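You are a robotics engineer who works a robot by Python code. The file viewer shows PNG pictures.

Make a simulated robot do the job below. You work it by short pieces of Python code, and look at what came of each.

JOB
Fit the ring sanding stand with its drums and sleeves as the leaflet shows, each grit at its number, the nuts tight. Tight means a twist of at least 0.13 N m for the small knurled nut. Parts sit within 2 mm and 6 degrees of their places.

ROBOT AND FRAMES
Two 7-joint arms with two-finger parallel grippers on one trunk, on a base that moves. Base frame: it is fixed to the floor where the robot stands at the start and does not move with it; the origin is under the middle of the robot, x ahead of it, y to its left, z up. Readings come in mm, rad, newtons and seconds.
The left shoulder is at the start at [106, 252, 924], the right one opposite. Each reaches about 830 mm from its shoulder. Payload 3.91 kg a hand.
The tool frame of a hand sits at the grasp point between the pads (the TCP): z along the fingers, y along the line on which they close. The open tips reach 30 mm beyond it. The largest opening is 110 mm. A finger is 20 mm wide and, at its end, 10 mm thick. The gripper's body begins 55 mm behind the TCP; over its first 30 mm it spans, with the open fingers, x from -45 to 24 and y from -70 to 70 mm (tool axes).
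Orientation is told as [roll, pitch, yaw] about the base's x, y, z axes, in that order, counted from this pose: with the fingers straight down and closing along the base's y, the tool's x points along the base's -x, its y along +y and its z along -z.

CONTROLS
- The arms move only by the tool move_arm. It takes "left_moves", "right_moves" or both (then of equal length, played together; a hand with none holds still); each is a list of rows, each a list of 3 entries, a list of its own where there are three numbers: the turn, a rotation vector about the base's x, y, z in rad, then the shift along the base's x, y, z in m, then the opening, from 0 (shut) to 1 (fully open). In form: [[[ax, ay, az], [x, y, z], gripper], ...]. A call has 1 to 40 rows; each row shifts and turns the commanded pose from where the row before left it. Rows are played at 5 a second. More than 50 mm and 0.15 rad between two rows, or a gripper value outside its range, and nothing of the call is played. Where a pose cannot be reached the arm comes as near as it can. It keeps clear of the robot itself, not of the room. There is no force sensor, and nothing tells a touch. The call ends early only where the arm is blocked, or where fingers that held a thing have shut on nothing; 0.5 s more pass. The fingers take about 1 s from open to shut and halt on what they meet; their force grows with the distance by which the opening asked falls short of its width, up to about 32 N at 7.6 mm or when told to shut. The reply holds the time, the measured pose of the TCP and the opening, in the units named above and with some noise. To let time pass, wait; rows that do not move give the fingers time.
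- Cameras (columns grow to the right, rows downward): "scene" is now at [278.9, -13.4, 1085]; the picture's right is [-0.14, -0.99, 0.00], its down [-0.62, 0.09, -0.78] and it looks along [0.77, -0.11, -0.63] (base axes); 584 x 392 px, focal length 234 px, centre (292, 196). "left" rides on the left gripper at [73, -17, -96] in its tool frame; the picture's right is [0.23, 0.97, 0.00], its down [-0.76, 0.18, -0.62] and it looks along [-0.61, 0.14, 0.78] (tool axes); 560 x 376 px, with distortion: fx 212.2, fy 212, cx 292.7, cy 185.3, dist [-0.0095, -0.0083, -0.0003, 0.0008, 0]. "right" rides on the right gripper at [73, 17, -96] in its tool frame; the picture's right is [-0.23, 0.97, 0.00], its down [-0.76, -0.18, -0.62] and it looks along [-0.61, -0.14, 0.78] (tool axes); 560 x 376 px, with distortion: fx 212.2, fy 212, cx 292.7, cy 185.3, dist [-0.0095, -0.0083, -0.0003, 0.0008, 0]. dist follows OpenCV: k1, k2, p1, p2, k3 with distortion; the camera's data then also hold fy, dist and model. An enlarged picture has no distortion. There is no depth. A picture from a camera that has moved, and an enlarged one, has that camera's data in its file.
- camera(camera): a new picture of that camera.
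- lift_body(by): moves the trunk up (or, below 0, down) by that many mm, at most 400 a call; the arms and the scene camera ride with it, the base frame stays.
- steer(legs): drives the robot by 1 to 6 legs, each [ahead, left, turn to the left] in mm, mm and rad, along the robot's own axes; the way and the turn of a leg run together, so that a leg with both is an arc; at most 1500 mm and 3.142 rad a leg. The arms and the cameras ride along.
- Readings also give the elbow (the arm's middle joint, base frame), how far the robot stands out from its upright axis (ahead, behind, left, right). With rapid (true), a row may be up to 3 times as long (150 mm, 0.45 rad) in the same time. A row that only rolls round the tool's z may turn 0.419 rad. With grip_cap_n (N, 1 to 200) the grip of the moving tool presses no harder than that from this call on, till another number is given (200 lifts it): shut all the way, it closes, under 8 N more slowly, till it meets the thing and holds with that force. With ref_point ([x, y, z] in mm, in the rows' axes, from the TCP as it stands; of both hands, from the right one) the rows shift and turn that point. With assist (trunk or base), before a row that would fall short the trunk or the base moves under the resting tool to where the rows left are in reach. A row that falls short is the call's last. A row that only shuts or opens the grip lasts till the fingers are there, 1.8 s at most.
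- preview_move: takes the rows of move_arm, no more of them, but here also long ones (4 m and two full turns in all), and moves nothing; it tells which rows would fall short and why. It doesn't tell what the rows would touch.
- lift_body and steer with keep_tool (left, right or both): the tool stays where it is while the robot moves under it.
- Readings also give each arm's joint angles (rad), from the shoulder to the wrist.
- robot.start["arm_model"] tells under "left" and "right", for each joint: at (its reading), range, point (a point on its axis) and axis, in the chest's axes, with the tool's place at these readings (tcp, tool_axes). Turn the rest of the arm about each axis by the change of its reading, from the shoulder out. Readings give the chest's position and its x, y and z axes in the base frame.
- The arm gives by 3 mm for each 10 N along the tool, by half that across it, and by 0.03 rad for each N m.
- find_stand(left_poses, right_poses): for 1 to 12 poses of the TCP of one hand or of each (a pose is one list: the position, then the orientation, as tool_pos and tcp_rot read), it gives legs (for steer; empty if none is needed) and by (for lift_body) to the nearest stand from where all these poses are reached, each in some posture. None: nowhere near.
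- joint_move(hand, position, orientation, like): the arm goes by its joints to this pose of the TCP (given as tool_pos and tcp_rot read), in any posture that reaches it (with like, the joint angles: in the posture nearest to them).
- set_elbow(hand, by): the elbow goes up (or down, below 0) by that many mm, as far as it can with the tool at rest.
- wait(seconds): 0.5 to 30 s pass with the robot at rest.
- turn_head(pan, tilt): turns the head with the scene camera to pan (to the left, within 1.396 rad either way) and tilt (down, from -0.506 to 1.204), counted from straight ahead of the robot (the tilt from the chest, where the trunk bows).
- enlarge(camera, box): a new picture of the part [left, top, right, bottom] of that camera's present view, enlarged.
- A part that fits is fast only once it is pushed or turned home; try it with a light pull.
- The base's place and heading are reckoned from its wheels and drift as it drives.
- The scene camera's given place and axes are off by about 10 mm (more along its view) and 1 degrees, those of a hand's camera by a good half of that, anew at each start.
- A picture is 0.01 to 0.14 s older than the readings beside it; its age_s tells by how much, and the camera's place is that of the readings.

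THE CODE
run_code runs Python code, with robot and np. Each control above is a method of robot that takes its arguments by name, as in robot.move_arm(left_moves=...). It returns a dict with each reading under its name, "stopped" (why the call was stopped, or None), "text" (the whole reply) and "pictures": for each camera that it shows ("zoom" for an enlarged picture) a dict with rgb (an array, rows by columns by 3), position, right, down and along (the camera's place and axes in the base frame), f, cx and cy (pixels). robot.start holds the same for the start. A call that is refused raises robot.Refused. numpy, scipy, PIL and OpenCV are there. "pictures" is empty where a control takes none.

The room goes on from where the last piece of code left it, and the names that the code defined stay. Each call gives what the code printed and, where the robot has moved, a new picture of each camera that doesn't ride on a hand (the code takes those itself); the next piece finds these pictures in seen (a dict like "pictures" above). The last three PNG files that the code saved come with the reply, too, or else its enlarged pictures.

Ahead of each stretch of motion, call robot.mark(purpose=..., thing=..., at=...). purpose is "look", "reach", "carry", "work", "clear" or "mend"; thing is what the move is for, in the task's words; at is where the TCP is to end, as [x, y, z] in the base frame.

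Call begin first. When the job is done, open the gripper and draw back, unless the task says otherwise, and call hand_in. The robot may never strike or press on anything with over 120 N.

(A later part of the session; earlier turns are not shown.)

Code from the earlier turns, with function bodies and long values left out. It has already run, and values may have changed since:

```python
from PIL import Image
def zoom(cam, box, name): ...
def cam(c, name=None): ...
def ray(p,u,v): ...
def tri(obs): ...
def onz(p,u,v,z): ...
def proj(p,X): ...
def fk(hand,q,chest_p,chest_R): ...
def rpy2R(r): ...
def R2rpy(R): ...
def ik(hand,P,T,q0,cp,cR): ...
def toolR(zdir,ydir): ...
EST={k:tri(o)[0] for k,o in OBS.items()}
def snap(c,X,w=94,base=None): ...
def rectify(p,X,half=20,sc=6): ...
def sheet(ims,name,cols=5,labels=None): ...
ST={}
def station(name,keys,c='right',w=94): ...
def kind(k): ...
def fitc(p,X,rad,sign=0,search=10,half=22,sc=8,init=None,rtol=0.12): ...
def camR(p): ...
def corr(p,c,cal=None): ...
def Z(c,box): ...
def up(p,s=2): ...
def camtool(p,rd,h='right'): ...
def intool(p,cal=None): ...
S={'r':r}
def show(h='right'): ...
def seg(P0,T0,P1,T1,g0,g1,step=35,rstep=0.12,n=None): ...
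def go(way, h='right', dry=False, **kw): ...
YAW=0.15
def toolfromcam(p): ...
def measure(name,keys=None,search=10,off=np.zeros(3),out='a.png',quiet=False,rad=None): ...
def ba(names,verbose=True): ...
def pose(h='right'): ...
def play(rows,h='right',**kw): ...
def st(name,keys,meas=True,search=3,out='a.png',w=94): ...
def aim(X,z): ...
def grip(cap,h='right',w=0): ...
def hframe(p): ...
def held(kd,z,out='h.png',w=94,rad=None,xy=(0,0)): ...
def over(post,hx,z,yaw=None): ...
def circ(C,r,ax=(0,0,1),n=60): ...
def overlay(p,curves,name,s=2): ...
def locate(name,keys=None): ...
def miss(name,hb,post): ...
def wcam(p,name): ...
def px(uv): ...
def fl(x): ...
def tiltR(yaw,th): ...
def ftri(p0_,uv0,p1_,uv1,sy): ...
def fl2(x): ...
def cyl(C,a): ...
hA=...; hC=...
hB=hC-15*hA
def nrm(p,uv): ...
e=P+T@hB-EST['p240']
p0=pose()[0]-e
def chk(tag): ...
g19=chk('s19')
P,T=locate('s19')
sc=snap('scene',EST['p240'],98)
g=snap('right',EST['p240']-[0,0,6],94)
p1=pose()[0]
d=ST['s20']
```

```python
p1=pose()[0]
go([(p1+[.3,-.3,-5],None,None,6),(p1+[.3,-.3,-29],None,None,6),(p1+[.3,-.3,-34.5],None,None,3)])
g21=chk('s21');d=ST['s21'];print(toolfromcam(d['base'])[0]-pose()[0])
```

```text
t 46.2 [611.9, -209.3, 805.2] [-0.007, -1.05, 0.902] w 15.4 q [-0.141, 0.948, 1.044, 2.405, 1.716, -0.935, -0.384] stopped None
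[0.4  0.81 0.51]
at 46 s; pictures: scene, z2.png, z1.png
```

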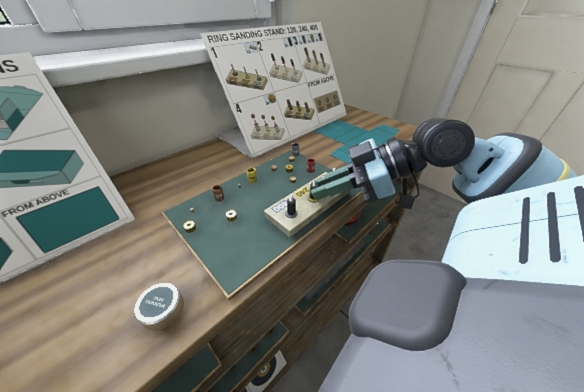

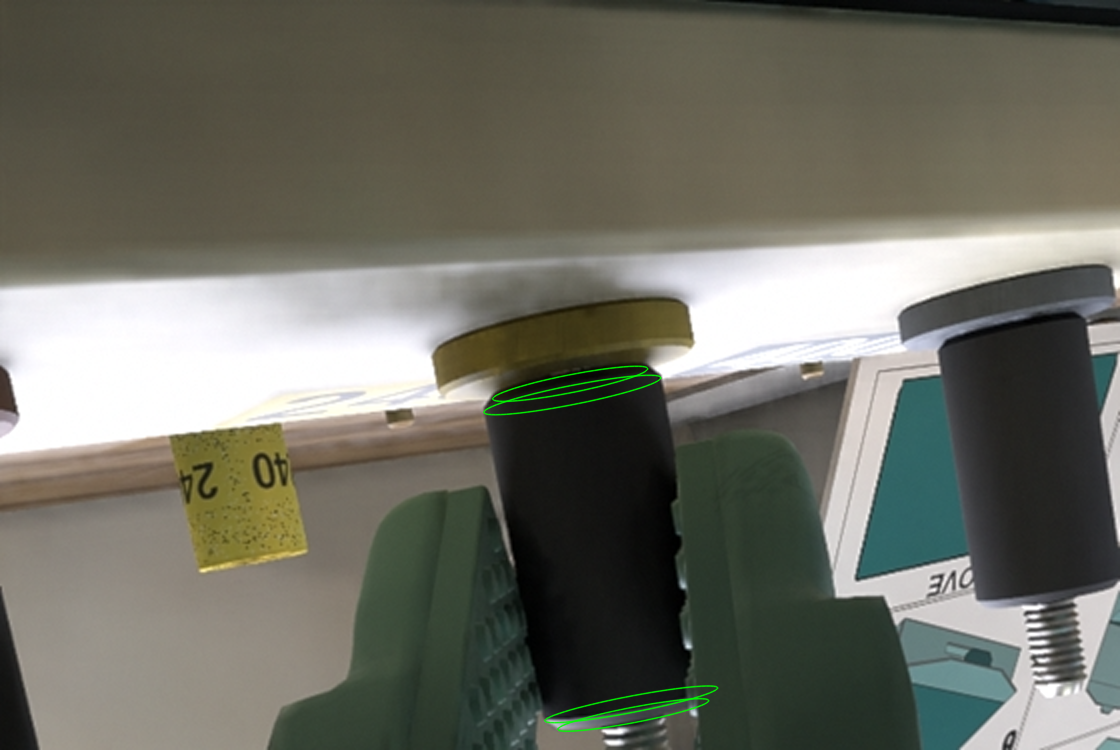

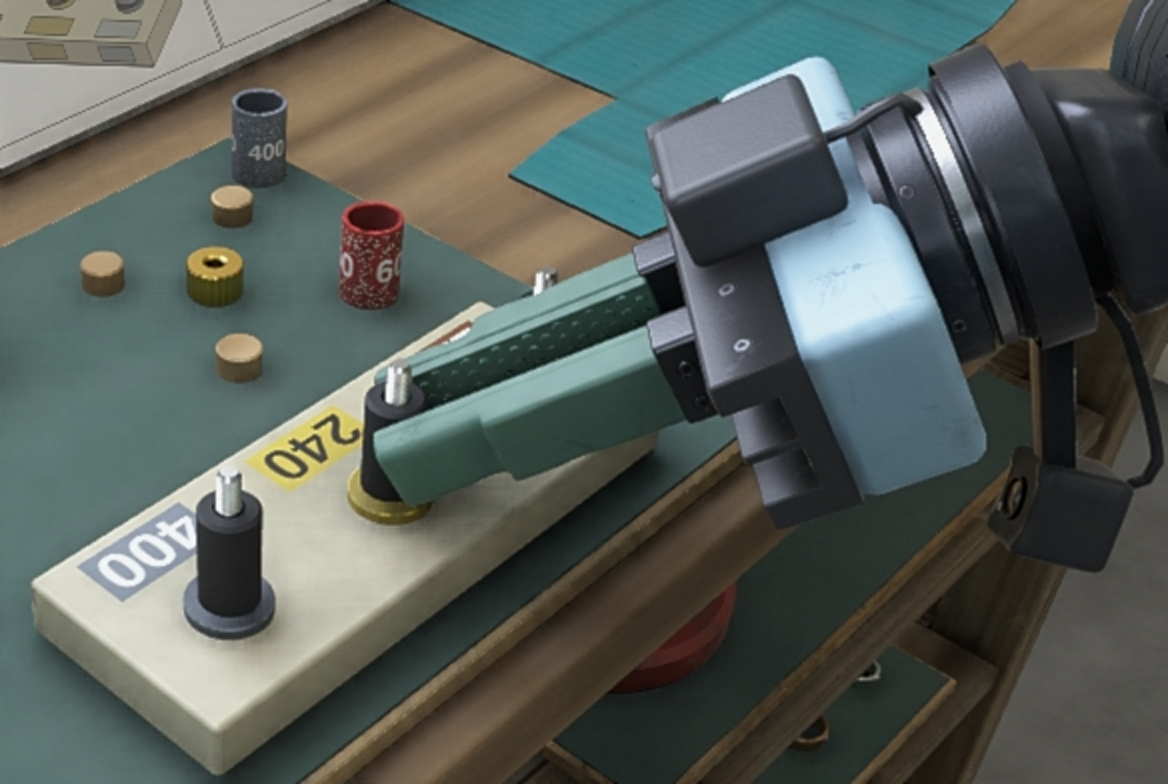

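```python
p0=pose()[0]
robot.mark(purpose='clear',thing='drum',at=list(p0+[0,0,55]))
play([[np.zeros(3),np.zeros(3),28/110]])
robot.mark(purpose='reach',thing='sleeve 240',at=[772,-130,797])
go([(p0+[0,0,55],None,None,19),(aim(EST['s240'],865)+[-15,-8,0],YAW,36,30),(aim(EST['s240'],825),None,None,15)])
d=st('s22',['s240','s120','nut2','nut3','plugA','plugB','plugC','s60']);d['sc']=1.
locate('s22');e=miss('s22',np.array([0,0,-17.]),'s240')
Image.fromarray(up(d['base'])).save('r.png')
```

```text
t 50.7 [772.4, -130.6, 825.5] [0.002, 0.0, 0.156] w 34.4 q [-0.351, 2.229, 1.082, 1.555, 1.885, -1.517, 0.688] stopped None
s240 [ 772.34 -130.41  779.62] d [ 0.28 -0.05] r 8.19 e 0.02
s120 [756.61 -45.27 779.57] d [ 0.3  -0.21] r 8.21 e 0.02
nut3 [ 756.7  -222.22  762.51] d [0.33 0.22] r 8.79 e 0.02
plugA [ 781.59 -194.19  758.67] d [0.25 0.16] r 7.18 e 0.02
plugB [ 791.03 -253.28  758.68] d [0.26 0.32] r 7.22 e 0.02
plugC [ 717.56 -204.49  758.68] d [0.41 0.06] r 7.19 e 0.02
s60 [ 727.03 -263.42  779.58] d [0.44 0.36] r 8.19 e 0.02
pose [ 771.07 -131.05  826.09] -cmd [-0.79  0.14  1.17] rpy [  2.89   1.74 155.3 ] {'s240': 0.03, 's120': 0.02, 'nut3': 0.02, 'plugA': 0.04, 'plugB': 0.01, 'plugC': 0.1, 's60': 0.02}
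part bottom - target [-1.02 -0.65 29.47]
at 51 s; pictures: scene, a.png, r.png
```

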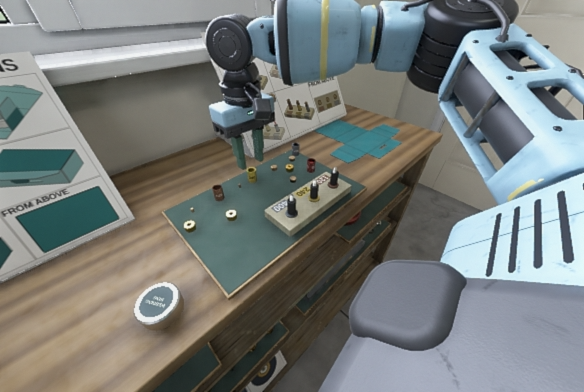

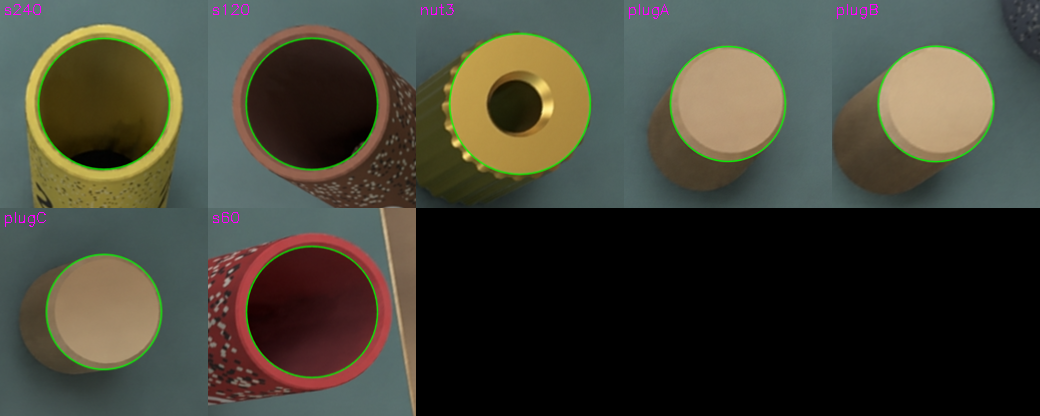

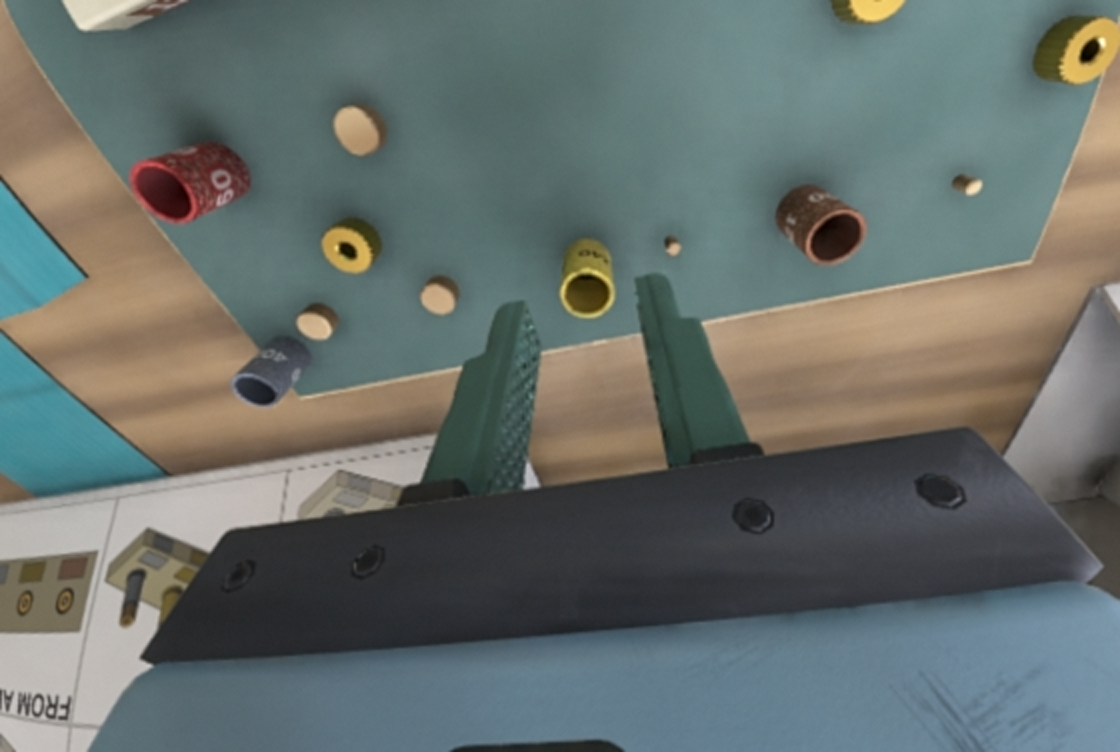

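```python
go([(pose()[0]-e+[0,0,8],None,None,12),(pose()[0]-e,None,None,8)])
d=st('s23',['s240','s120','plugA','plugC','s60']);P,T=locate('s23');inh=T.T@(EST['s240']-P);print(inh)
h0,_=held('s',-inh[2])
if np.abs(h0[:2]).max()<1.6:
    grip(10)
    robot.mark(purpose='carry',thing='sleeve 240',at=[626,-190,821])
    h2,_=held('s',-inh[2]);hb=h2+[0,0,-29.2]
    S['off']=np.array([-0.5,1.5,0]);p0=pose()[0]
    go([(p0+[0,0,14],None,None,8),(p0+[-5,-2,50],None,None,20),(p0+[-35,-14,80],None,None,30),(over('p240',h2,878)+[15,6,0],None,None,35),(over('p240',h2,872),None,None,8)])
    d=st('s24',['p120','p400','f120','f400','f240','nut2']);locate('s24')
    h2,hp=held('s',h2[2],w=120);hb=h2+[0,0,-29.2];e=miss('s24',hb,'p240')
    overlay(hp,[circ(h2+[0,0,.6],9.7),circ(hb,9.7)],'h.png')
```

```text
t 51.7 [773.0, -129.7, 796.6] [0.004, 0.0, 0.156] w 34.4 q [-0.393, 2.225, 1.058, 1.574, 1.861, -1.452, 0.698] stopped None
s240 [ 770.91 -130.21  779.62] d [-1.15  0.15] r 8.17 e 0.00
s120 [755.43 -45.5  779.57] d [-0.88 -0.45] r 8.18 e 0.00
plugA [ 780.18 -193.93  758.67] d [-1.16  0.41] r 7.18 e 0.02
plugC [ 716.29 -203.93  758.68] d [-0.86  0.62] r 7.17 e 0.02
s60 [ 725.53 -262.66  779.58] d [-1.06  1.12] r 8.17 e 0.02
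pose [ 771.81 -130.01  796.28] -cmd [-1.08  0.53  0.83] rpy [  1.98   0.5  153.85] {'s240': 0.04, 's120': 0.04, 'plugA': 0.05, 'plugC': 0.01, 's60': 0.04}
[-0.2  -0.42 16.66]
held [  0.19  -0.39 -16.66] r 8.23 e 0.00
t 53.0 [772.9, -129.9, 796.3] [0.003, 0.001, 0.148] w 19.0 q [-0.393, 2.224, 1.056, 1.574, 1.861, -1.45, 0.703] stopped None
held [  0.58  -0.07 -16.66] r 8.26 e 0.02
t 56.0 [624.7, -189.6, 872.5] [0.002, 0.001, 0.148] w 18.8 q [-0.077, 1.831, 1.129, 2.103, 1.909, -1.758, 0.92] stopped None
p120 [ 635.61 -249.71  815.3 ] d [ 0.34 -0.96] r 1.99 e 0.02
p400 [ 616.83 -131.79  815.33] d [ 0.42 -1.53] r 2.01 e 0.02
f120 [ 634.62 -248.94  773.59] d [-0.64 -0.19] r 11.37 e 0.05
f400 [ 616.1  -132.35  773.58] d [-0.3  -2.08] r 11.43 e 0.07
f240 [ 625.5  -190.65  773.59] d [-0.36 -1.12] r 11.50 e 0.08
nut2 [689.09 -44.55 762.58] d [ 0.2  -1.82] r 8.87 e 0.02
pose [ 624.17 -189.75  872.76] -cmd [-1.58  1.28  0.76] rpy [  1.92  -1.26 147.25] {'p120': 0.04, 'p400': 0.02, 'f120': 1.13, 'f400': 0.89, 'f240': 0.75, 'nut2': 0.04}
held [  0.53  -0.06 -16.66] r 8.23 e 0.02
part bottom - target [-1.09 -0.12 11.59]
at 56 s; pictures: scene, a.png, h.png
```

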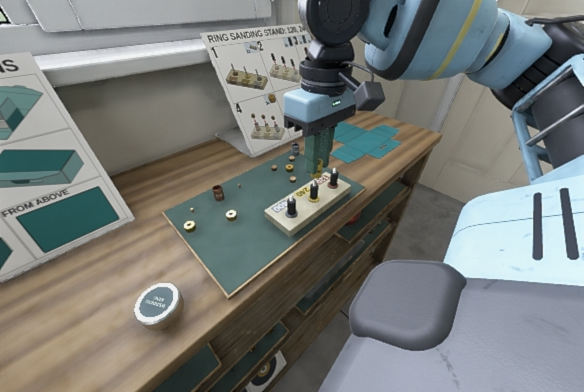

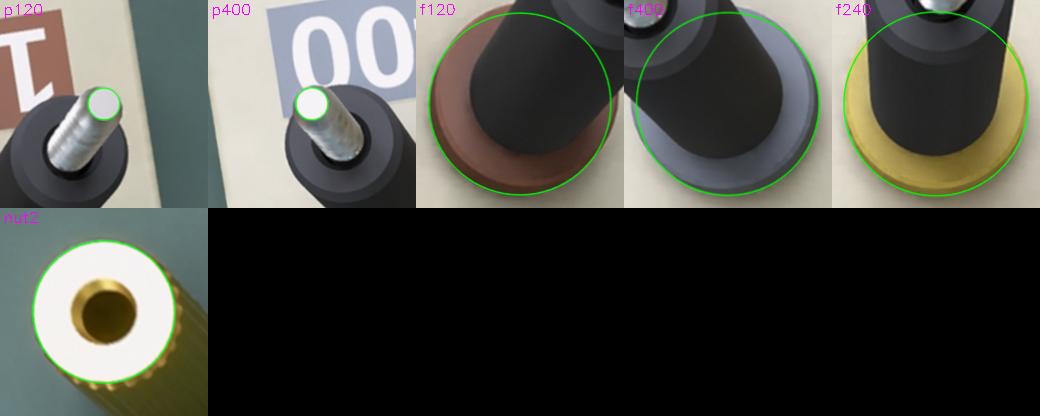

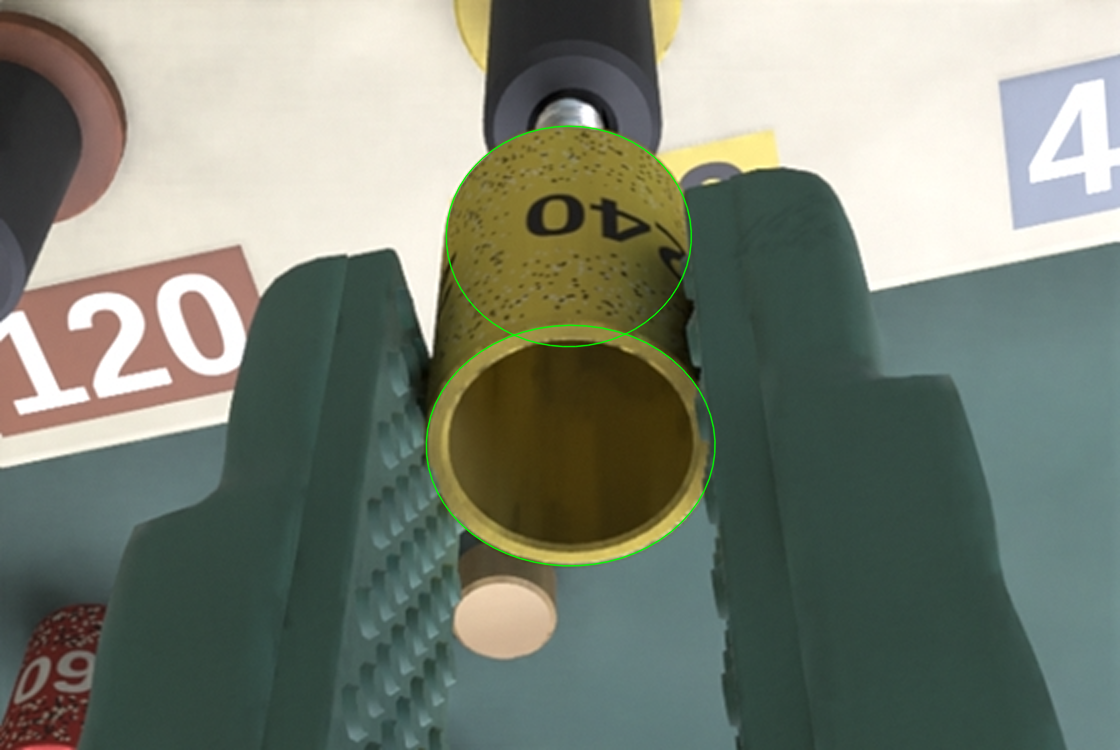

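```python
locate('s24',['p120','p400','nut2']);e=miss('s24',hb,'p240')
def drumtop(name,g):
    X=EST['p'+g]-[0,0,11];p=wcam(snap('right',X,94),name);P,rr,er,ov=fitc(p,X,7,0,1.5,rtol=.02);print('drum',g,(P-X)[:2],rr,er);return P,ov
DT={};ims=[]
for g in ('120','240','400'): DT[g],ov=drumtop('s24',g);ims.append(ov);EST['t'+g]=DT[g]
sheet(ims,'b.png',3)
e=miss('s24',hb,'t240')
go([(pose()[0]-e+[0,0,2.5],None,None,8)])
d=st('s25',['p120','p400','nut2','nut1']);locate('s25');e=miss('s25',hb,'t240')
```

```text
pose [ 624.19 -189.76  872.73] -cmd [-1.56  1.27  0.73] rpy [  2.24  -0.68 147.18] {'p120': 0.0, 'p400': 0.0, 'nut2': 0.02}
part bottom - target [-1.1  -0.12 11.56]
drum 120 [ 0.07 -0.48] 7.217936532973419 0.11682978276808242
drum 240 [0.08 0.29] 6.998627589204078 0.018704140888099907
drum 400 [0.07 0.26] 7.282849869459865 0.10759579181797374
part bottom - target [-1.18 -0.41 22.56]
t 56.9 [626.4, -189.4, 852.2] [0.003, 0.001, 0.148] w 18.8 q [-0.103, 1.817, 1.098, 2.124, 1.869, -1.714, 0.916] stopped None
p120 [ 635.74 -248.56  815.3 ] d [0.46 0.19] r 2.02 e 0.02
p400 [ 616.97 -129.91  815.33] d [0.56 0.35] r 2.03 e 0.02
nut2 [689.56 -42.3  762.58] d [0.67 0.43] r 8.92 e 0.02
nut1 [706.95  30.58 762.54] d [0.78 0.67] r 8.91 e 0.02
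pose [ 625.89 -189.52  852.03] -cmd [-1.04  1.1   0.09] rpy [  2.61   0.64 147.75] {'p120': 0.02, 'p400': 0.02, 'nut2': 0.04, 'nut1': 0.04}
part bottom - target [ 0.46 -0.16  1.86]
at 57 s; pictures: scene, b.png, a.png
```

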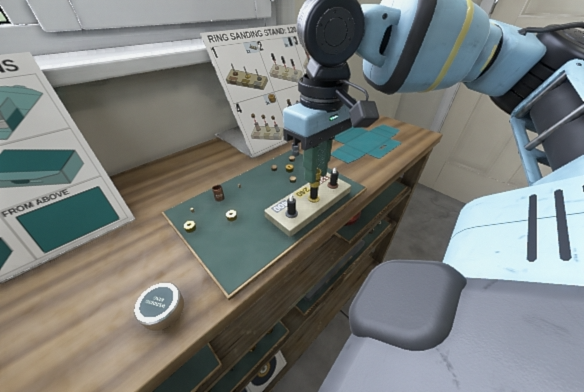

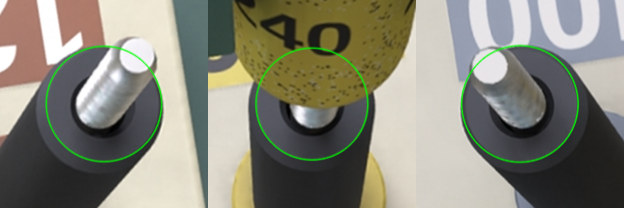

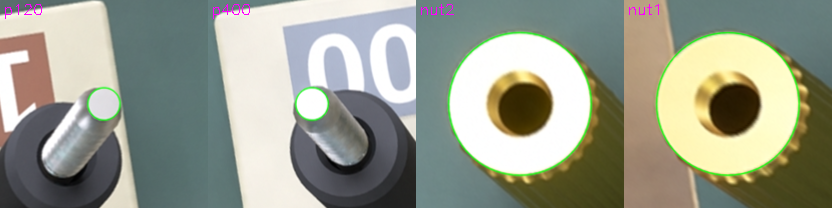

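```python
def slide(g,tag,keys,e):
    p0=pose()[0]-e*[.8,.8,1]
    go([(p0+[0,0,0],None,None,4),(p0+[0,0,-5],None,None,3)])
    d=st(tag+'a',keys);locate(tag+'a');e=miss(tag+'a',hb,'t'+g)
    h3,hp=held('s',h2[2],w=120)
    if np.abs(h3-h2).max()<.4 and e[2]<-3:
        e=miss(tag+'a',hb,'p'+g);p0=pose()[0]-e*[.7,.7,1]
        go([(p0+[0,0,-22],None,None,7),(p0+[0,0,-37],None,None,8),(p0+[0,0,-41.8],None,None,5)])
        d=st(tag+'b',keys+['p'+g]);locate(tag+'b');e=miss(tag+'b',hb,'p'+g)
        h3,hp=held('s',h2[2]+.6,w=120,rad=(9.7,0))
    return e
e=slide('240','s26',['p120','p400','nut2','nut1'],e)
```

```text
t 57.7 [627.0, -190.9, 844.7] [0.002, 0.001, 0.148] w 18.8 q [-0.11, 1.81, 1.087, 2.135, 1.855, -1.702, 0.916] stopped None
p120 [ 635.48 -249.06  815.3 ] d [ 0.21 -0.32] r 2.01 e 0.02
p400 [ 616.67 -130.65  815.33] d [ 0.26 -0.39] r 2.02 e 0.02
nut2 [689.   -43.51 762.58] d [ 0.11 -0.78] r 8.87 e 0.02
nut1 [706.21  28.76 762.54] d [ 0.04 -1.14] r 8.85 e 0.02
pose [ 625.5  -190.27  845.28] -cmd [-1.07  0.22  0.2 ] rpy [  1.99   0.   146.84] {'p120': 0.01, 'p400': 0.03, 'nut2': 0.01, 'nut1': 0.05}
part bottom - target [ 0.1  -0.93 -4.89]
held [  0.54  -0.07 -16.66] r 8.23 e 0.02
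part bottom - target [  0.18  -0.65 -15.89]
t 58.9 [625.3, -187.8, 819.5] [0.002, 0.001, 0.148] w 18.8 q [-0.145, 1.796, 1.049, 2.161, 1.805, -1.646, 0.92] stopped None
p120 [ 634.99 -248.19  815.3 ] d [-0.29  0.56] r 2.01 e 0.02
p400 [ 616.31 -129.86  815.33] d [-0.1  0.4] r 2.04 e 0.02
nut2 [688.7  -42.65 762.58] d [-0.19  0.08] r 8.87 e 0.02
nut1 [706.05  29.85 762.54] d [-0.12 -0.06] r 8.87 e 0.02
p240 [ 625.63 -189.04  815.31] d [-0.21  0.47] r 2.03 e 0.02
pose [ 625.56 -189.04  819.79] -cmd [-0.88  1.    0.62] rpy [  1.52   0.51 147.4 ] {'p120': 0.01, 'p400': 0.03, 'nut2': 0.05, 'nut1': 0.01, 'p240': 0.01}
part bottom - target [  0.22   0.55 -41.38]
held [  0.44  -0.75 -16.06] r 8.95 e 0.12
at 59 s; pictures: scene, a.png, h.png
```

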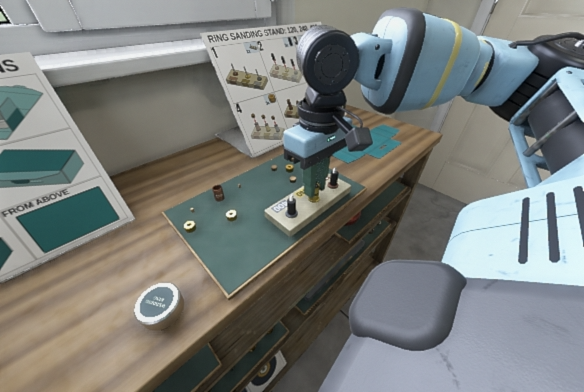

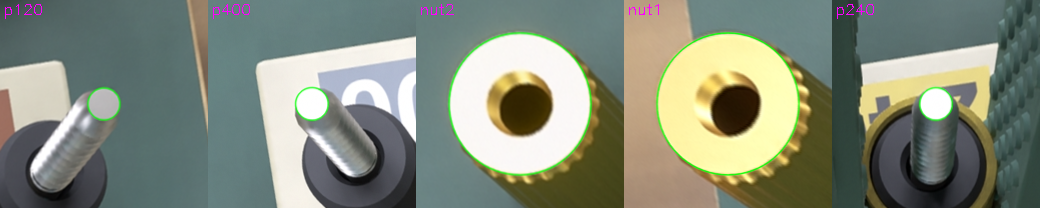

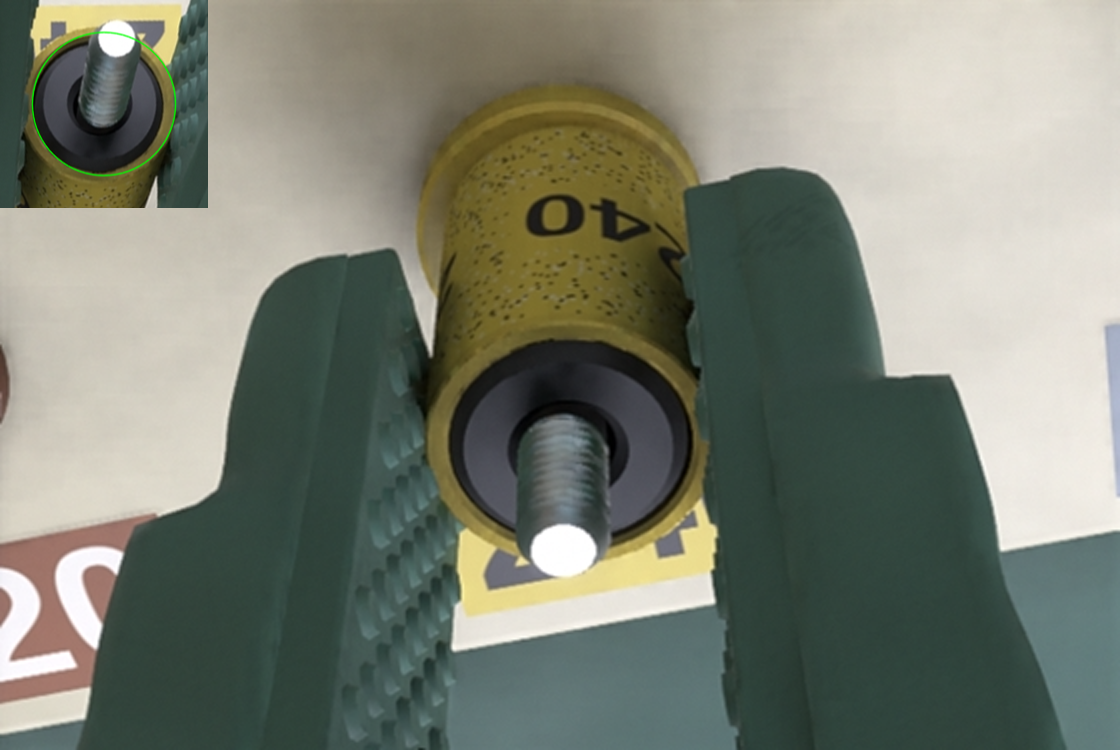

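```python
def nextpart(prev,k,name,keys,tag,zg=-17.,zh=825,w=34):
    p0=pose()[0];robot.mark(purpose='clear',thing=prev,at=list(p0+[0,0,34]))
    play([[np.zeros(3),np.zeros(3),w/110]])
    robot.mark(purpose='reach',thing=name,at=list(EST[k]-[0,0,zg]))
    S['off']=np.array([-0.3,1.2,0]);u=EST[k]-p0;u[2]=0;u/=np.linalg.norm(u)
    go([(p0+[0,0,34],None,None,18),(p0+25*u+[0,0,46],None,None,30),(aim(EST[k],zh+20)-15*u,YAW,None,35),(aim(EST[k],zh),None,None,15)])
    d=st(tag,[k]+keys);locate(tag);e=miss(tag,np.array([0,0,zg]),k)
    Image.fromarray(up(d['base'])).save('r.png');return e
e=nextpart('sleeve 240','s120','sleeve 120',['nut1','plugA','plugC','nut3'],'s27')
```

```text
t 62.0 [756.1, -46.2, 823.8] [0.002, 0.001, 0.148] w 33.8 q [-0.389, 2.4, 1.115, 1.567, 1.925, -1.466, 0.862] stopped None
s120 [756.37 -44.94 779.57] d [0.06 0.11] r 8.19 e 0.00
nut1 [706.33  29.89 762.54] d [ 0.16 -0.02] r 8.82 e 0.00
plugA [ 781.6  -193.7   758.67] d [0.26 0.65] r 7.22 e 0.02
plugC [ 717.61 -203.95  758.68] d [0.47 0.6 ] r 7.21 e 0.02
nut3 [ 756.25 -220.35  762.51] d [-0.11  2.09] r 8.78 e 0.17
pose [755.7  -45.93 824.71] -cmd [-0.91  0.33 -0.29] rpy [ -1.25   1.2  148.06] {'s120': 0.1, 'nut1': 0.09, 'plugA': 0.56, 'plugC': 0.6, 'nut3': 0.46}
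part bottom - target [-0.63 -0.9  28.13]
at 62 s; pictures: scene, a.png, r.png
```

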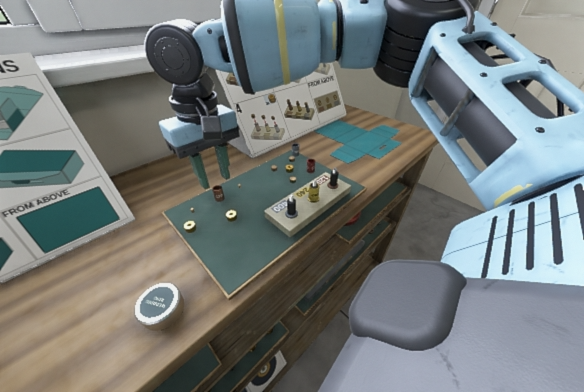

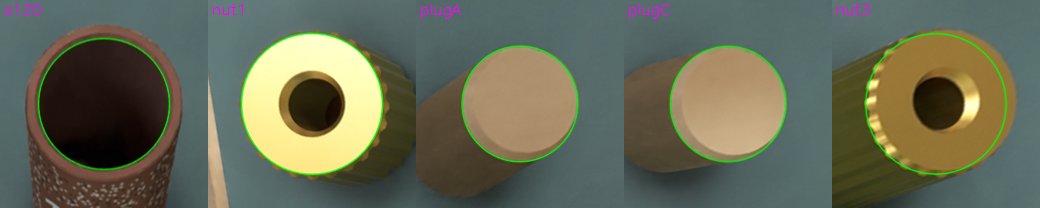

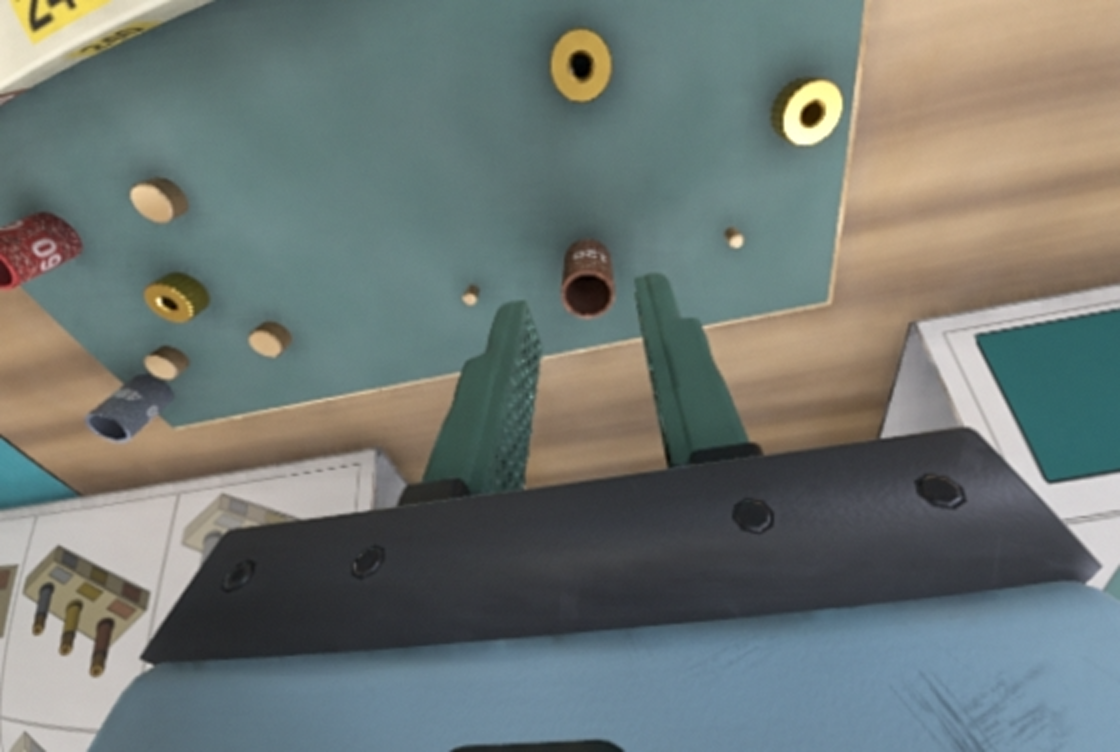

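```python
d=ST['s27'];d['z']['nut2']=snap('right',EST['nut2'],94,d['base']);measure('s27',['nut2'],search=3)
locate('s27',['s120','nut1','nut2']);e=miss('s27',np.array([0,0,-17.]),'s120')
def takesleeve(g,e,keys,tag,keys2):
    global h2,hb
    k='s'+g
    go([(pose()[0]-e+[0,0,8],None,None,12),(pose()[0]-e,None,None,8)])
    d=st(tag+'g',[k]+keys);P,T=locate(tag+'g');inh=T.T@(EST[k]-P);print(inh)
    h0,_=held('s',-inh[2])
    if np.abs(h0[:2]).max()>1.6: return None
    grip(10)
    robot.mark(purpose='carry',thing='sleeve '+g,at=list(EST['p'+g]+[0,0,5]))
    h2,_=held('s',-inh[2]);hb=h2+[0,0,-29.2]
    S['off']=np.array([-0.8,1.3,0]);p0=pose()[0];u=EST['p'+g]-p0;u[2]=0;u/=np.linalg.norm(u)
    go([(p0+[0,0,14],None,None,8),(p0+5*u+[0,0,50],None,None,20),(p0+38*u+[0,0,80],None,None,30),(over('p'+g,h2,878)-15*u,None,None,35),(over('p'+g,h2,870),None,None,9),(over('p'+g,h2,854),None,None,8)])
    d=st(tag,keys2);locate(tag)
    h2,hp=held('s',h2[2],w=120);hb=h2+[0,0,-29.2];e=miss(tag,hb,'t'+g)
    overlay(hp,[circ(h2+[0,0,.6],9.7),circ(hb,9.7)],'h.png');return e
e=takesleeve('120',e,['nut1','nut2'],'s28',['p240','p400','nut2','nut1'])
```

```text
nut2 [689.24 -42.58 762.58] d [0.35 0.15] r 8.79 e 0.00
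pose [755.81 -46.   824.37] -cmd [-0.81  0.26 -0.63] rpy [  1.11   1.16 148.9 ] {'s120': 0.04, 'nut1': 0.07, 'nut2': 0.1}
part bottom - target [-0.53 -0.93 27.8 ]
t 63.0 [757.0, -43.7, 797.0] [0.002, 0.001, 0.148] w 33.8 q [-0.428, 2.402, 1.093, 1.58, 1.901, -1.41, 0.871] stopped None
s120 [756.53 -46.02 779.57] d [ 0.22 -0.96] r 8.22 e 0.00
nut1 [706.6   29.12 762.54] d [ 0.43 -0.78] r 8.84 e 0.02
nut2 [689.25 -43.48 762.58] d [ 0.36 -0.75] r 8.80 e 0.00
pose [757.27 -44.23 797.42] -cmd [0.13 1.1  0.23] rpy [  1.24   1.83 147.57] {'s120': 0.1, 'nut1': 0.07, 'nut2': 0.07}
[ 1.03 -0.7  17.85]
held [ -1.07  -0.82 -17.85] r 8.23 e 0.00
t 64.4 [757.0, -43.7, 797.1] [0.002, 0.001, 0.148] w 18.9 q [-0.428, 2.4, 1.093, 1.58, 1.901, -1.41, 0.871] stopped None
held [ -1.01  -0.06 -17.85] r 8.24 e 0.02
t 68.0 [635.8, -248.6, 854.1] [0.002, 0.001, 0.148] w 18.9 q [-0.009, 1.689, 1.038, 2.051, 1.81, -1.817, 0.74] stopped None
p240 [ 625.57 -189.27  815.31] d [-0.27  0.24] r 2.05 e 0.02
p400 [ 616.13 -129.87  815.33] d [-0.28  0.39] r 2.04 e 0.02
nut2 [688.55 -42.67 762.58] d [-0.34  0.06] r 8.90 e 0.02
nut1 [705.91  29.99 762.54] d [-0.27  0.09] r 8.86 e 0.04
pose [ 635.8  -249.03  854.37] -cmd [-1.27  0.81  0.37] rpy [  2.82   0.65 147.49] {'p240': 0.01, 'p400': 0.03, 'nut2': 0.09, 'nut1': 0.01}
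held [ -1.02  -0.05 -17.85] r 8.21 e 0.02
part bottom - target [-0.61  0.12  3.03]
at 68 s; pictures: scene, a.png, h.png
```

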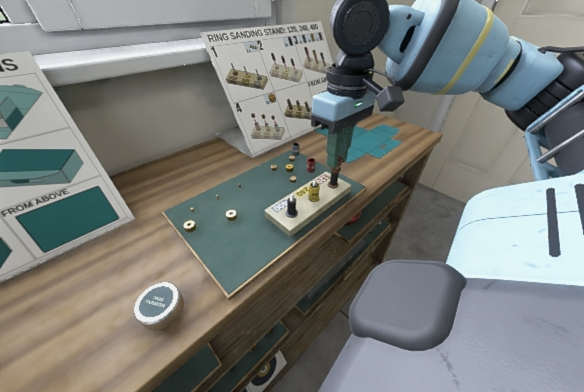

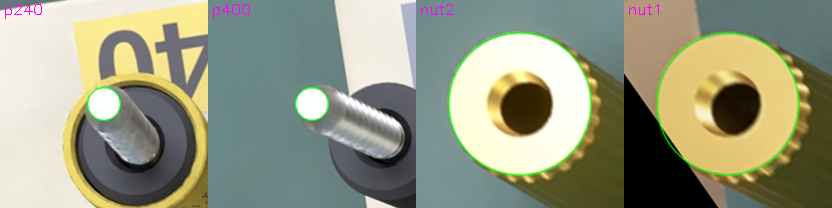

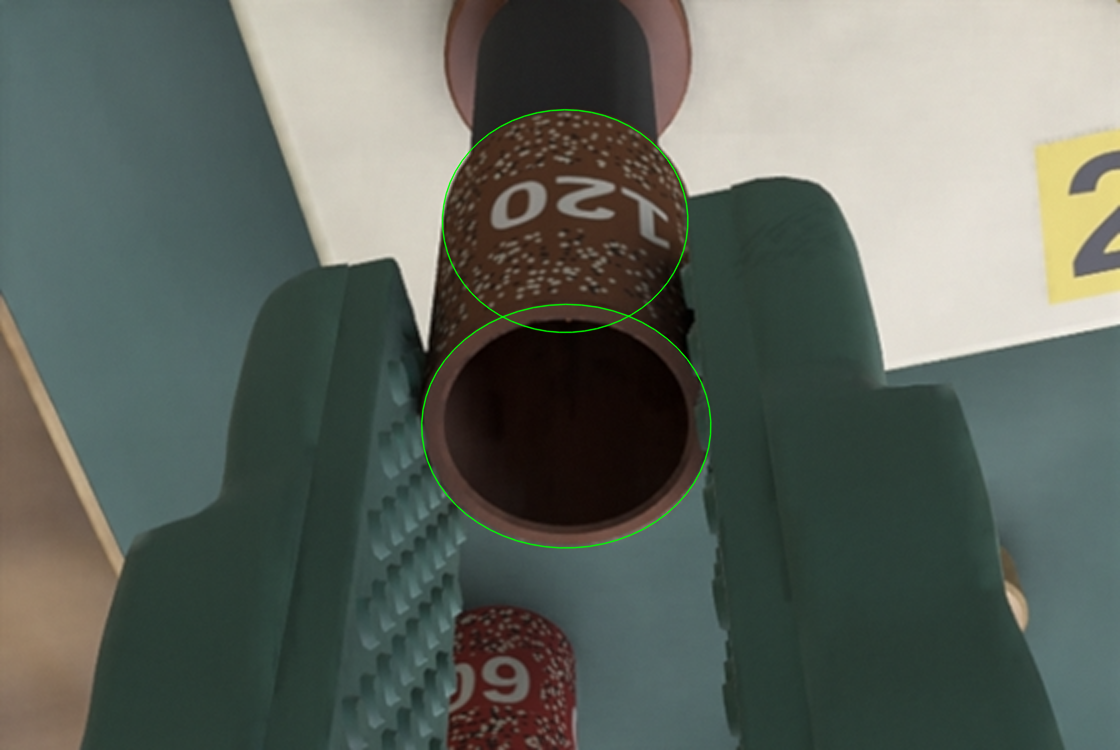

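```python
e=slide('120','s29',['p240','p400','nut2'],e*[1,0,1])
```

```text
t 68.8 [637.0, -250.6, 845.4] [0.002, 0.001, 0.148] w 18.9 q [-0.017, 1.681, 1.026, 2.059, 1.794, -1.799, 0.738] stopped None
p240 [ 625.   -190.29  815.31] d [-0.84 -0.78] r 2.03 e 0.02
p400 [ 615.51 -131.04  815.33] d [-0.9  -0.78] r 2.04 e 0.02
nut2 [687.86 -43.46 762.58] d [-1.03 -0.73] r 8.89 e 0.02
pose [ 636.28 -249.24  845.88] -cmd [-1.27  0.6  -0.09] rpy [  1.54  -0.18 148.43] {'p240': 0.01, 'p400': 0.0, 'nut2': 0.04}
part bottom - target [-0.08 -0.14 -5.47]
held [ -1.02  -0.05 -17.85] r 8.21 e 0.02
part bottom - target [ -0.    -0.62 -16.47]
t 69.9 [638.2, -247.9, 821.7] [0.002, 0.001, 0.148] w 18.9 q [-0.047, 1.663, 0.986, 2.082, 1.751, -1.744, 0.737] stopped None
p240 [ 626.8  -189.43  815.31] d [0.97 0.08] r 2.08 e 0.03
p400 [ 617.34 -129.97  815.33] d [0.93 0.29] r 2.03 e 0.02
nut2 [689.92 -42.79 762.58] d [ 1.03 -0.06] r 8.89 e 0.02
p120 [ 636.29 -249.05  815.3 ] d [ 1.01 -0.31] r 2.07 e 0.02
pose [ 636.94 -248.47  821.1 ] -cmd [-0.61  0.93  0.46] rpy [  1.88   0.56 147.73] {'p240': 0.03, 'p400': 0.0, 'nut2': 0.07, 'p120': 0.02}
part bottom - target [  0.62   0.15 -41.25]
held [ -1.13  -0.04 -17.25] r 9.61 e 0.06
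at 70 s; pictures: scene, a.png, h.png
```

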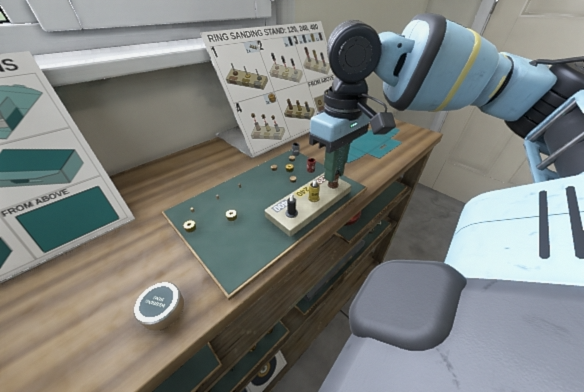

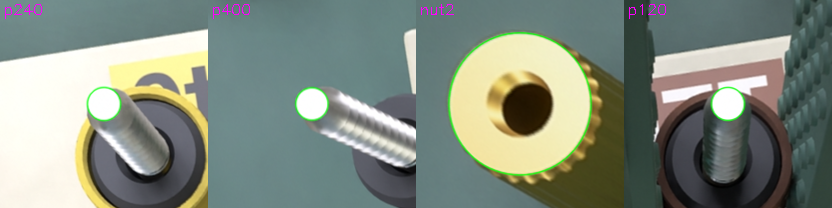

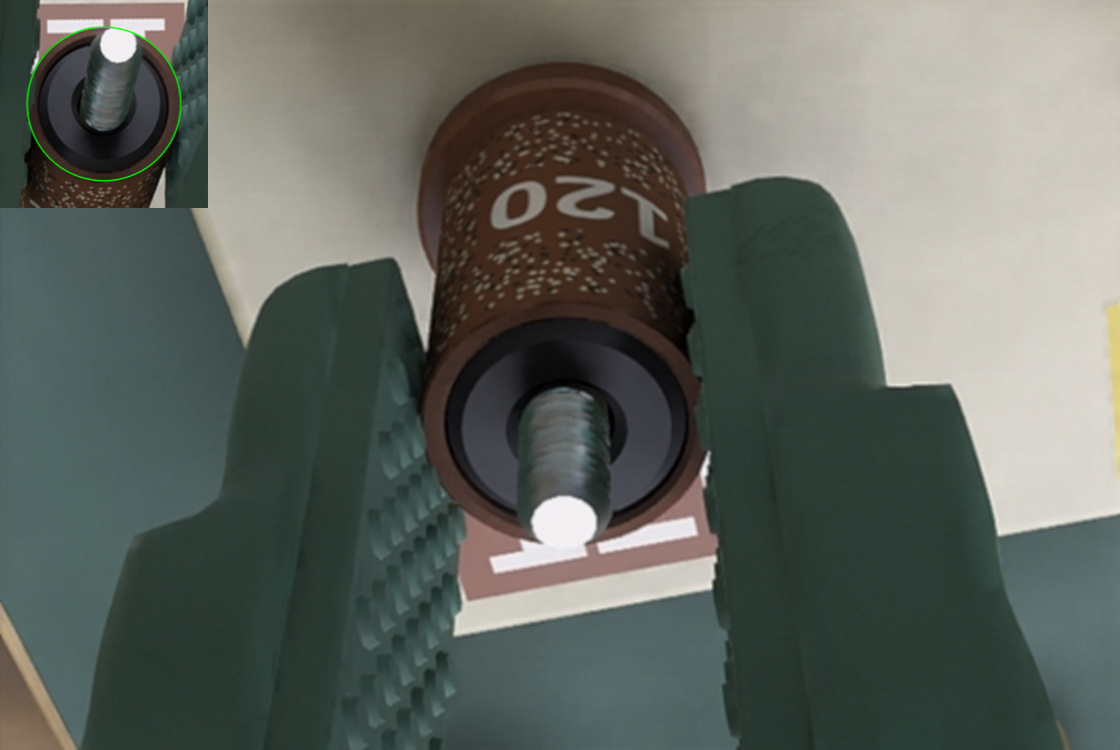

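```python
e=nextpart('sleeve 120','s400','sleeve 400',['nut3','plugA','plugB'],'s30')
```

```text
t 72.8 [807.6, -279.4, 824.7] [0.002, 0.003, 0.148] w 34.0 q [-0.326, 2.07, 1.012, 1.297, 1.833, -1.576, 0.291] stopped None
s400 [ 809.4  -278.53  779.54] d [ 0.03 -0.18] r 8.18 e 0.02
nut3 [ 756.66 -222.78  762.51] d [ 0.3  -0.34] r 8.81 e 0.02
plugA [ 781.57 -194.75  758.67] d [ 0.23 -0.41] r 7.20 e 0.00
plugB [ 790.93 -253.82  758.68] d [ 0.16 -0.22] r 7.22 e 0.00
pose [ 807.66 -279.3   824.55] -cmd [-2.    0.25 -0.45] rpy [  1.35   2.06 147.61] {'s400': 0.02, 'nut3': 0.02, 'plugA': 0.03, 'plugB': 0.03}
part bottom - target [-1.74 -0.93 28.01]
at 73 s; pictures: scene, a.png, r.png
```

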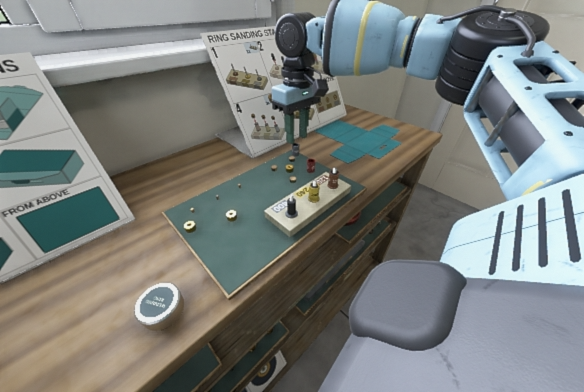

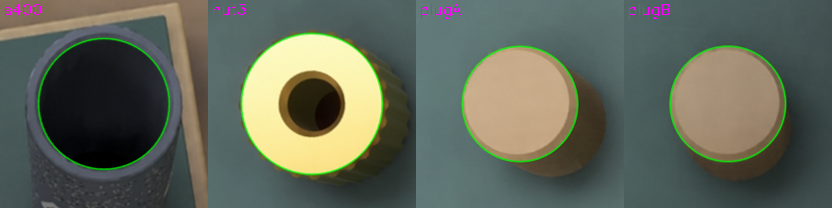

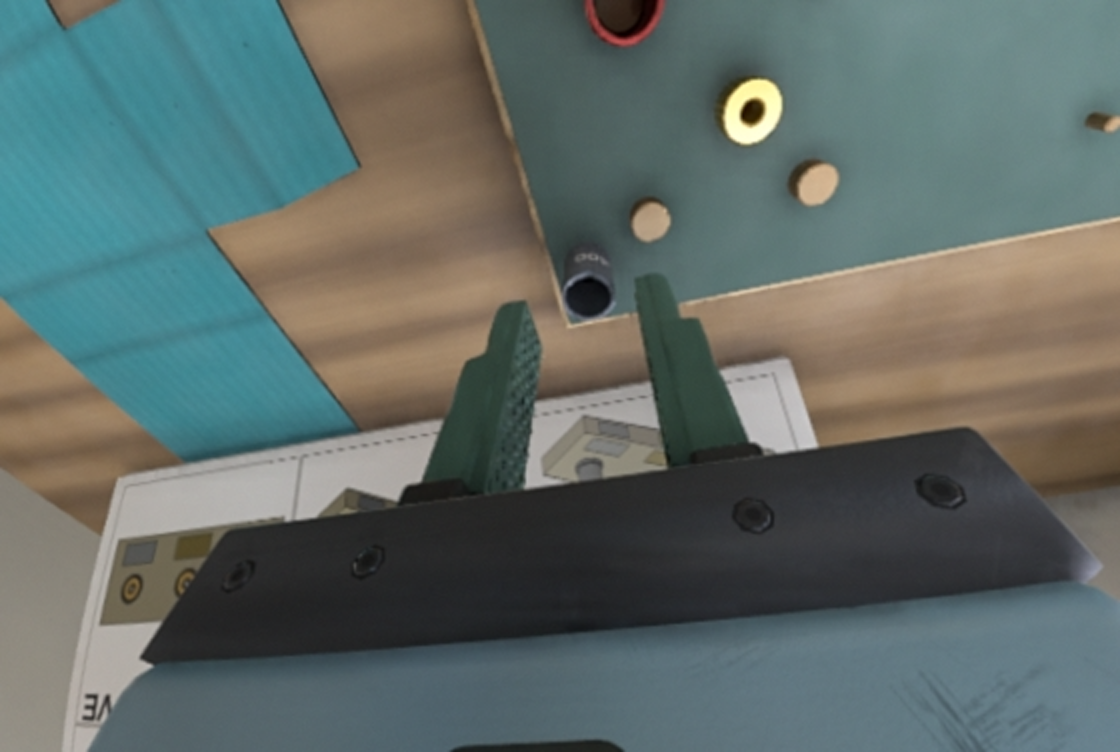

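```python
e=takesleeve('400',e*[.8,.7,1],['nut3','plugA','plugB'],'s31',['p120','p240','nut2','nut1'])
```

```text
t 73.7 [811.0, -279.0, 798.3] [0.002, 0.001, 0.148] w 34.0 q [-0.398, 2.058, 1.04, 1.309, 1.808, -1.531, 0.3] stopped None
s400 [ 809.73 -278.1   779.54] d [0.37 0.25] r 8.23 e 0.02
nut3 [ 756.78 -222.14  762.51] d [0.42 0.3 ] r 8.83 e 0.00
plugA [ 781.77 -194.04  758.67] d [0.43 0.31] r 7.22 e 0.02
plugB [ 791.12 -253.27  758.68] d [0.35 0.33] r 7.23 e 0.02
pose [ 809.57 -278.4   798.34] -cmd [-1.49  0.5   1.35] rpy [ -0.13  -0.53 147.06] {'s400': 0.02, 'nut3': 0.03, 'plugA': 0.03, 'plugB': 0.07}
[ 0.21  0.08 18.8 ]
held [ -0.2    0.02 -18.8 ] r 8.23 e 0.00
t 75.1 [811.1, -279.1, 798.0] [0.002, 0.001, 0.148] w 19.1 q [-0.398, 2.058, 1.04, 1.309, 1.808, -1.529, 0.3] stopped None
held [ -0.02  -0.1  -18.8 ] r 8.26 e 0.02
t 78.8 [616.3, -131.7, 853.5] [0.002, 0.001, 0.148] w 19.1 q [-0.122, 1.979, 1.101, 2.155, 1.93, -1.609, 1.07] stopped None
p120 [ 633.78 -245.98  815.3 ] d [-1.49  2.77] r 2.11 e 0.18
p240 [ 625.64 -190.58  815.31] d [-0.19 -1.07] r 2.02 e 0.02
nut2 [688.44 -43.26 762.58] d [-0.45 -0.53] r 8.93 e 0.02
nut1 [705.89  29.52 762.54] d [-0.28 -0.39] r 8.94 e 0.02
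pose [ 614.63 -130.07  857.34] -cmd [-2.58  1.39  3.34] rpy [-13.43   1.92 142.67] {'p120': 0.2, 'p240': 1.26, 'nut2': 0.27, 'nut1': 0.15}
held [ -0.04  -0.1  -18.8 ] r 8.24 e 0.02
part bottom - target [-1.88 -0.82  5.02]
at 79 s; pictures: scene, a.png, h.png
```

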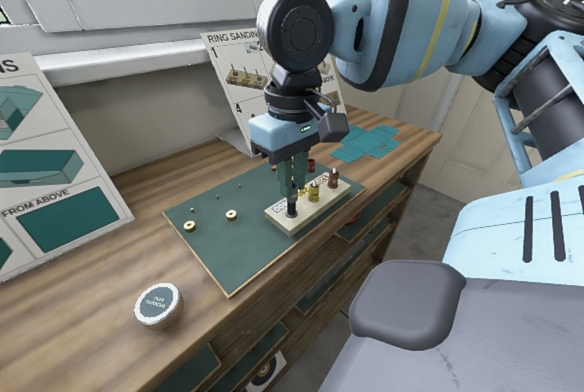

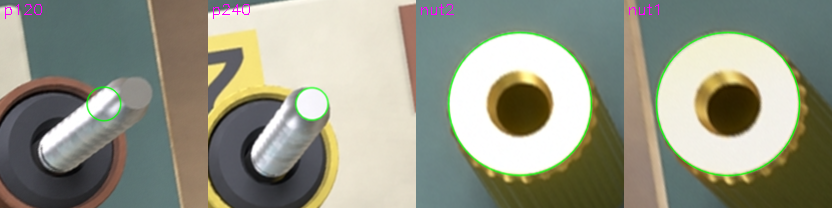

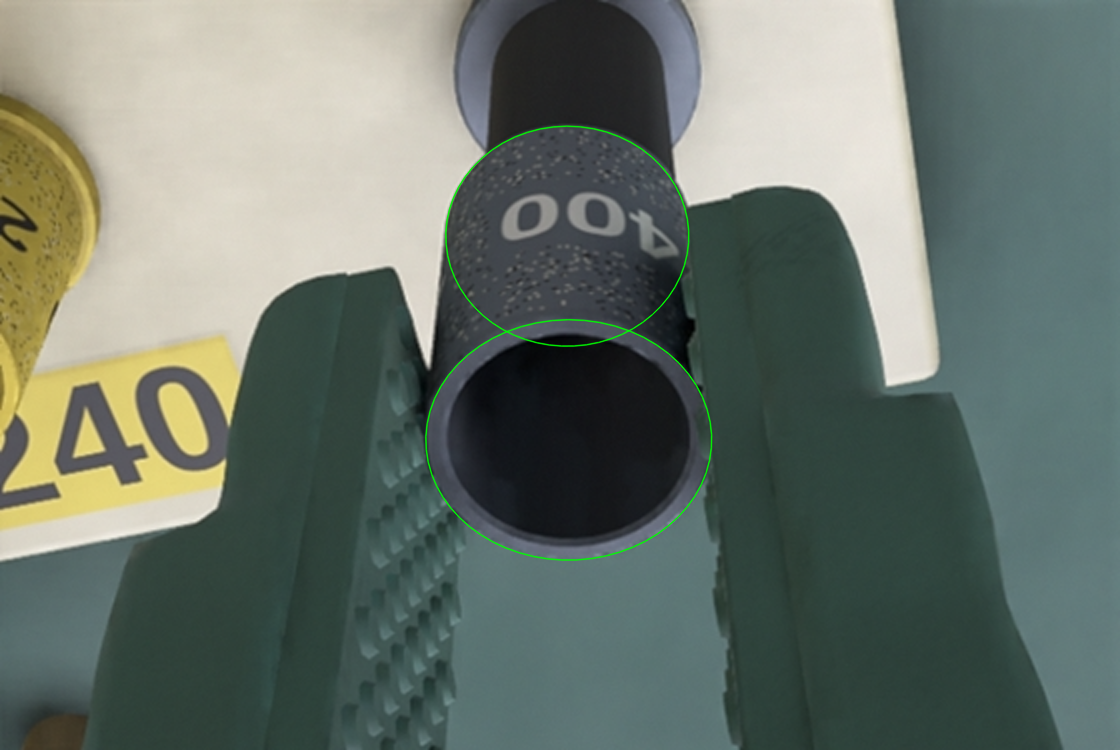

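```python
locate('s31',['p240','nut2','nut1']);e=miss('s31',hb,'t400')
if np.abs(e[:2]).max()<1.5: e=slide('400','s32',['p240','nut2','nut1'],e)
```

```text
pose [ 616.29 -131.39  854.25] -cmd [-0.93  0.07  0.25] rpy [  2.24   0.25 147.74] {'p240': 0.02, 'nut2': 0.12, 'nut1': 0.04}
part bottom - target [-0.25 -1.38  1.92]
t 79.6 [617.7, -130.3, 846.5] [0.002, 0.001, 0.148] w 19.1 q [-0.134, 1.981, 1.091, 2.161, 1.918, -1.592, 1.073] stopped None
p240 [ 624.9  -190.15  815.31] d [-0.94 -0.63] r 2.00 e 0.01
nut2 [687.84 -43.5  762.58] d [-1.05 -0.77] r 8.89 e 0.02
nut1 [705.19  29.06 762.54] d [-0.99 -0.84] r 8.90 e 0.02
pose [ 617.14 -129.89  847.22] -cmd [-0.27  0.46  0.14] rpy [  1.16  -0.18 147.41] {'p240': 0.0, 'nut2': 0.05, 'nut1': 0.03}
part bottom - target [ 0.64  0.06 -5.11]
held [  0.01  -0.09 -18.8 ] r 8.22 e 0.02
part bottom - target [  0.71   0.32 -16.11]
t 80.8 [616.0, -128.8, 820.6] [0.0, 0.0, 0.148] w 19.1 q [-0.169, 1.972, 1.052, 2.19, 1.864, -1.539, 1.084] stopped None
p240 [ 627.51 -189.78  815.31] d [ 1.68 -0.27] r 2.00 e 0.02
nut2 [690.5  -42.63 762.58] d [1.61 0.1 ] r 8.91 e 0.02
nut1 [707.89  30.13 762.54] d [1.71 0.23] r 8.91 e 0.03
p400 [ 618.09 -130.29  815.33] d [ 1.69 -0.03] r 2.05 e 0.02
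pose [ 616.21 -129.65  821.65] -cmd [-0.7   0.93  0.26] rpy [ -0.53   0.78 147.94] {'p240': 0.01, 'nut2': 0.05, 'nut1': 0.01, 'p400': 0.03}
part bottom - target [ -0.25   0.48 -41.68]
held [ -0.18  -0.94 -18.2 ] r 9.09 e 0.12
at 81 s; pictures: scene, a.png, h.png
```

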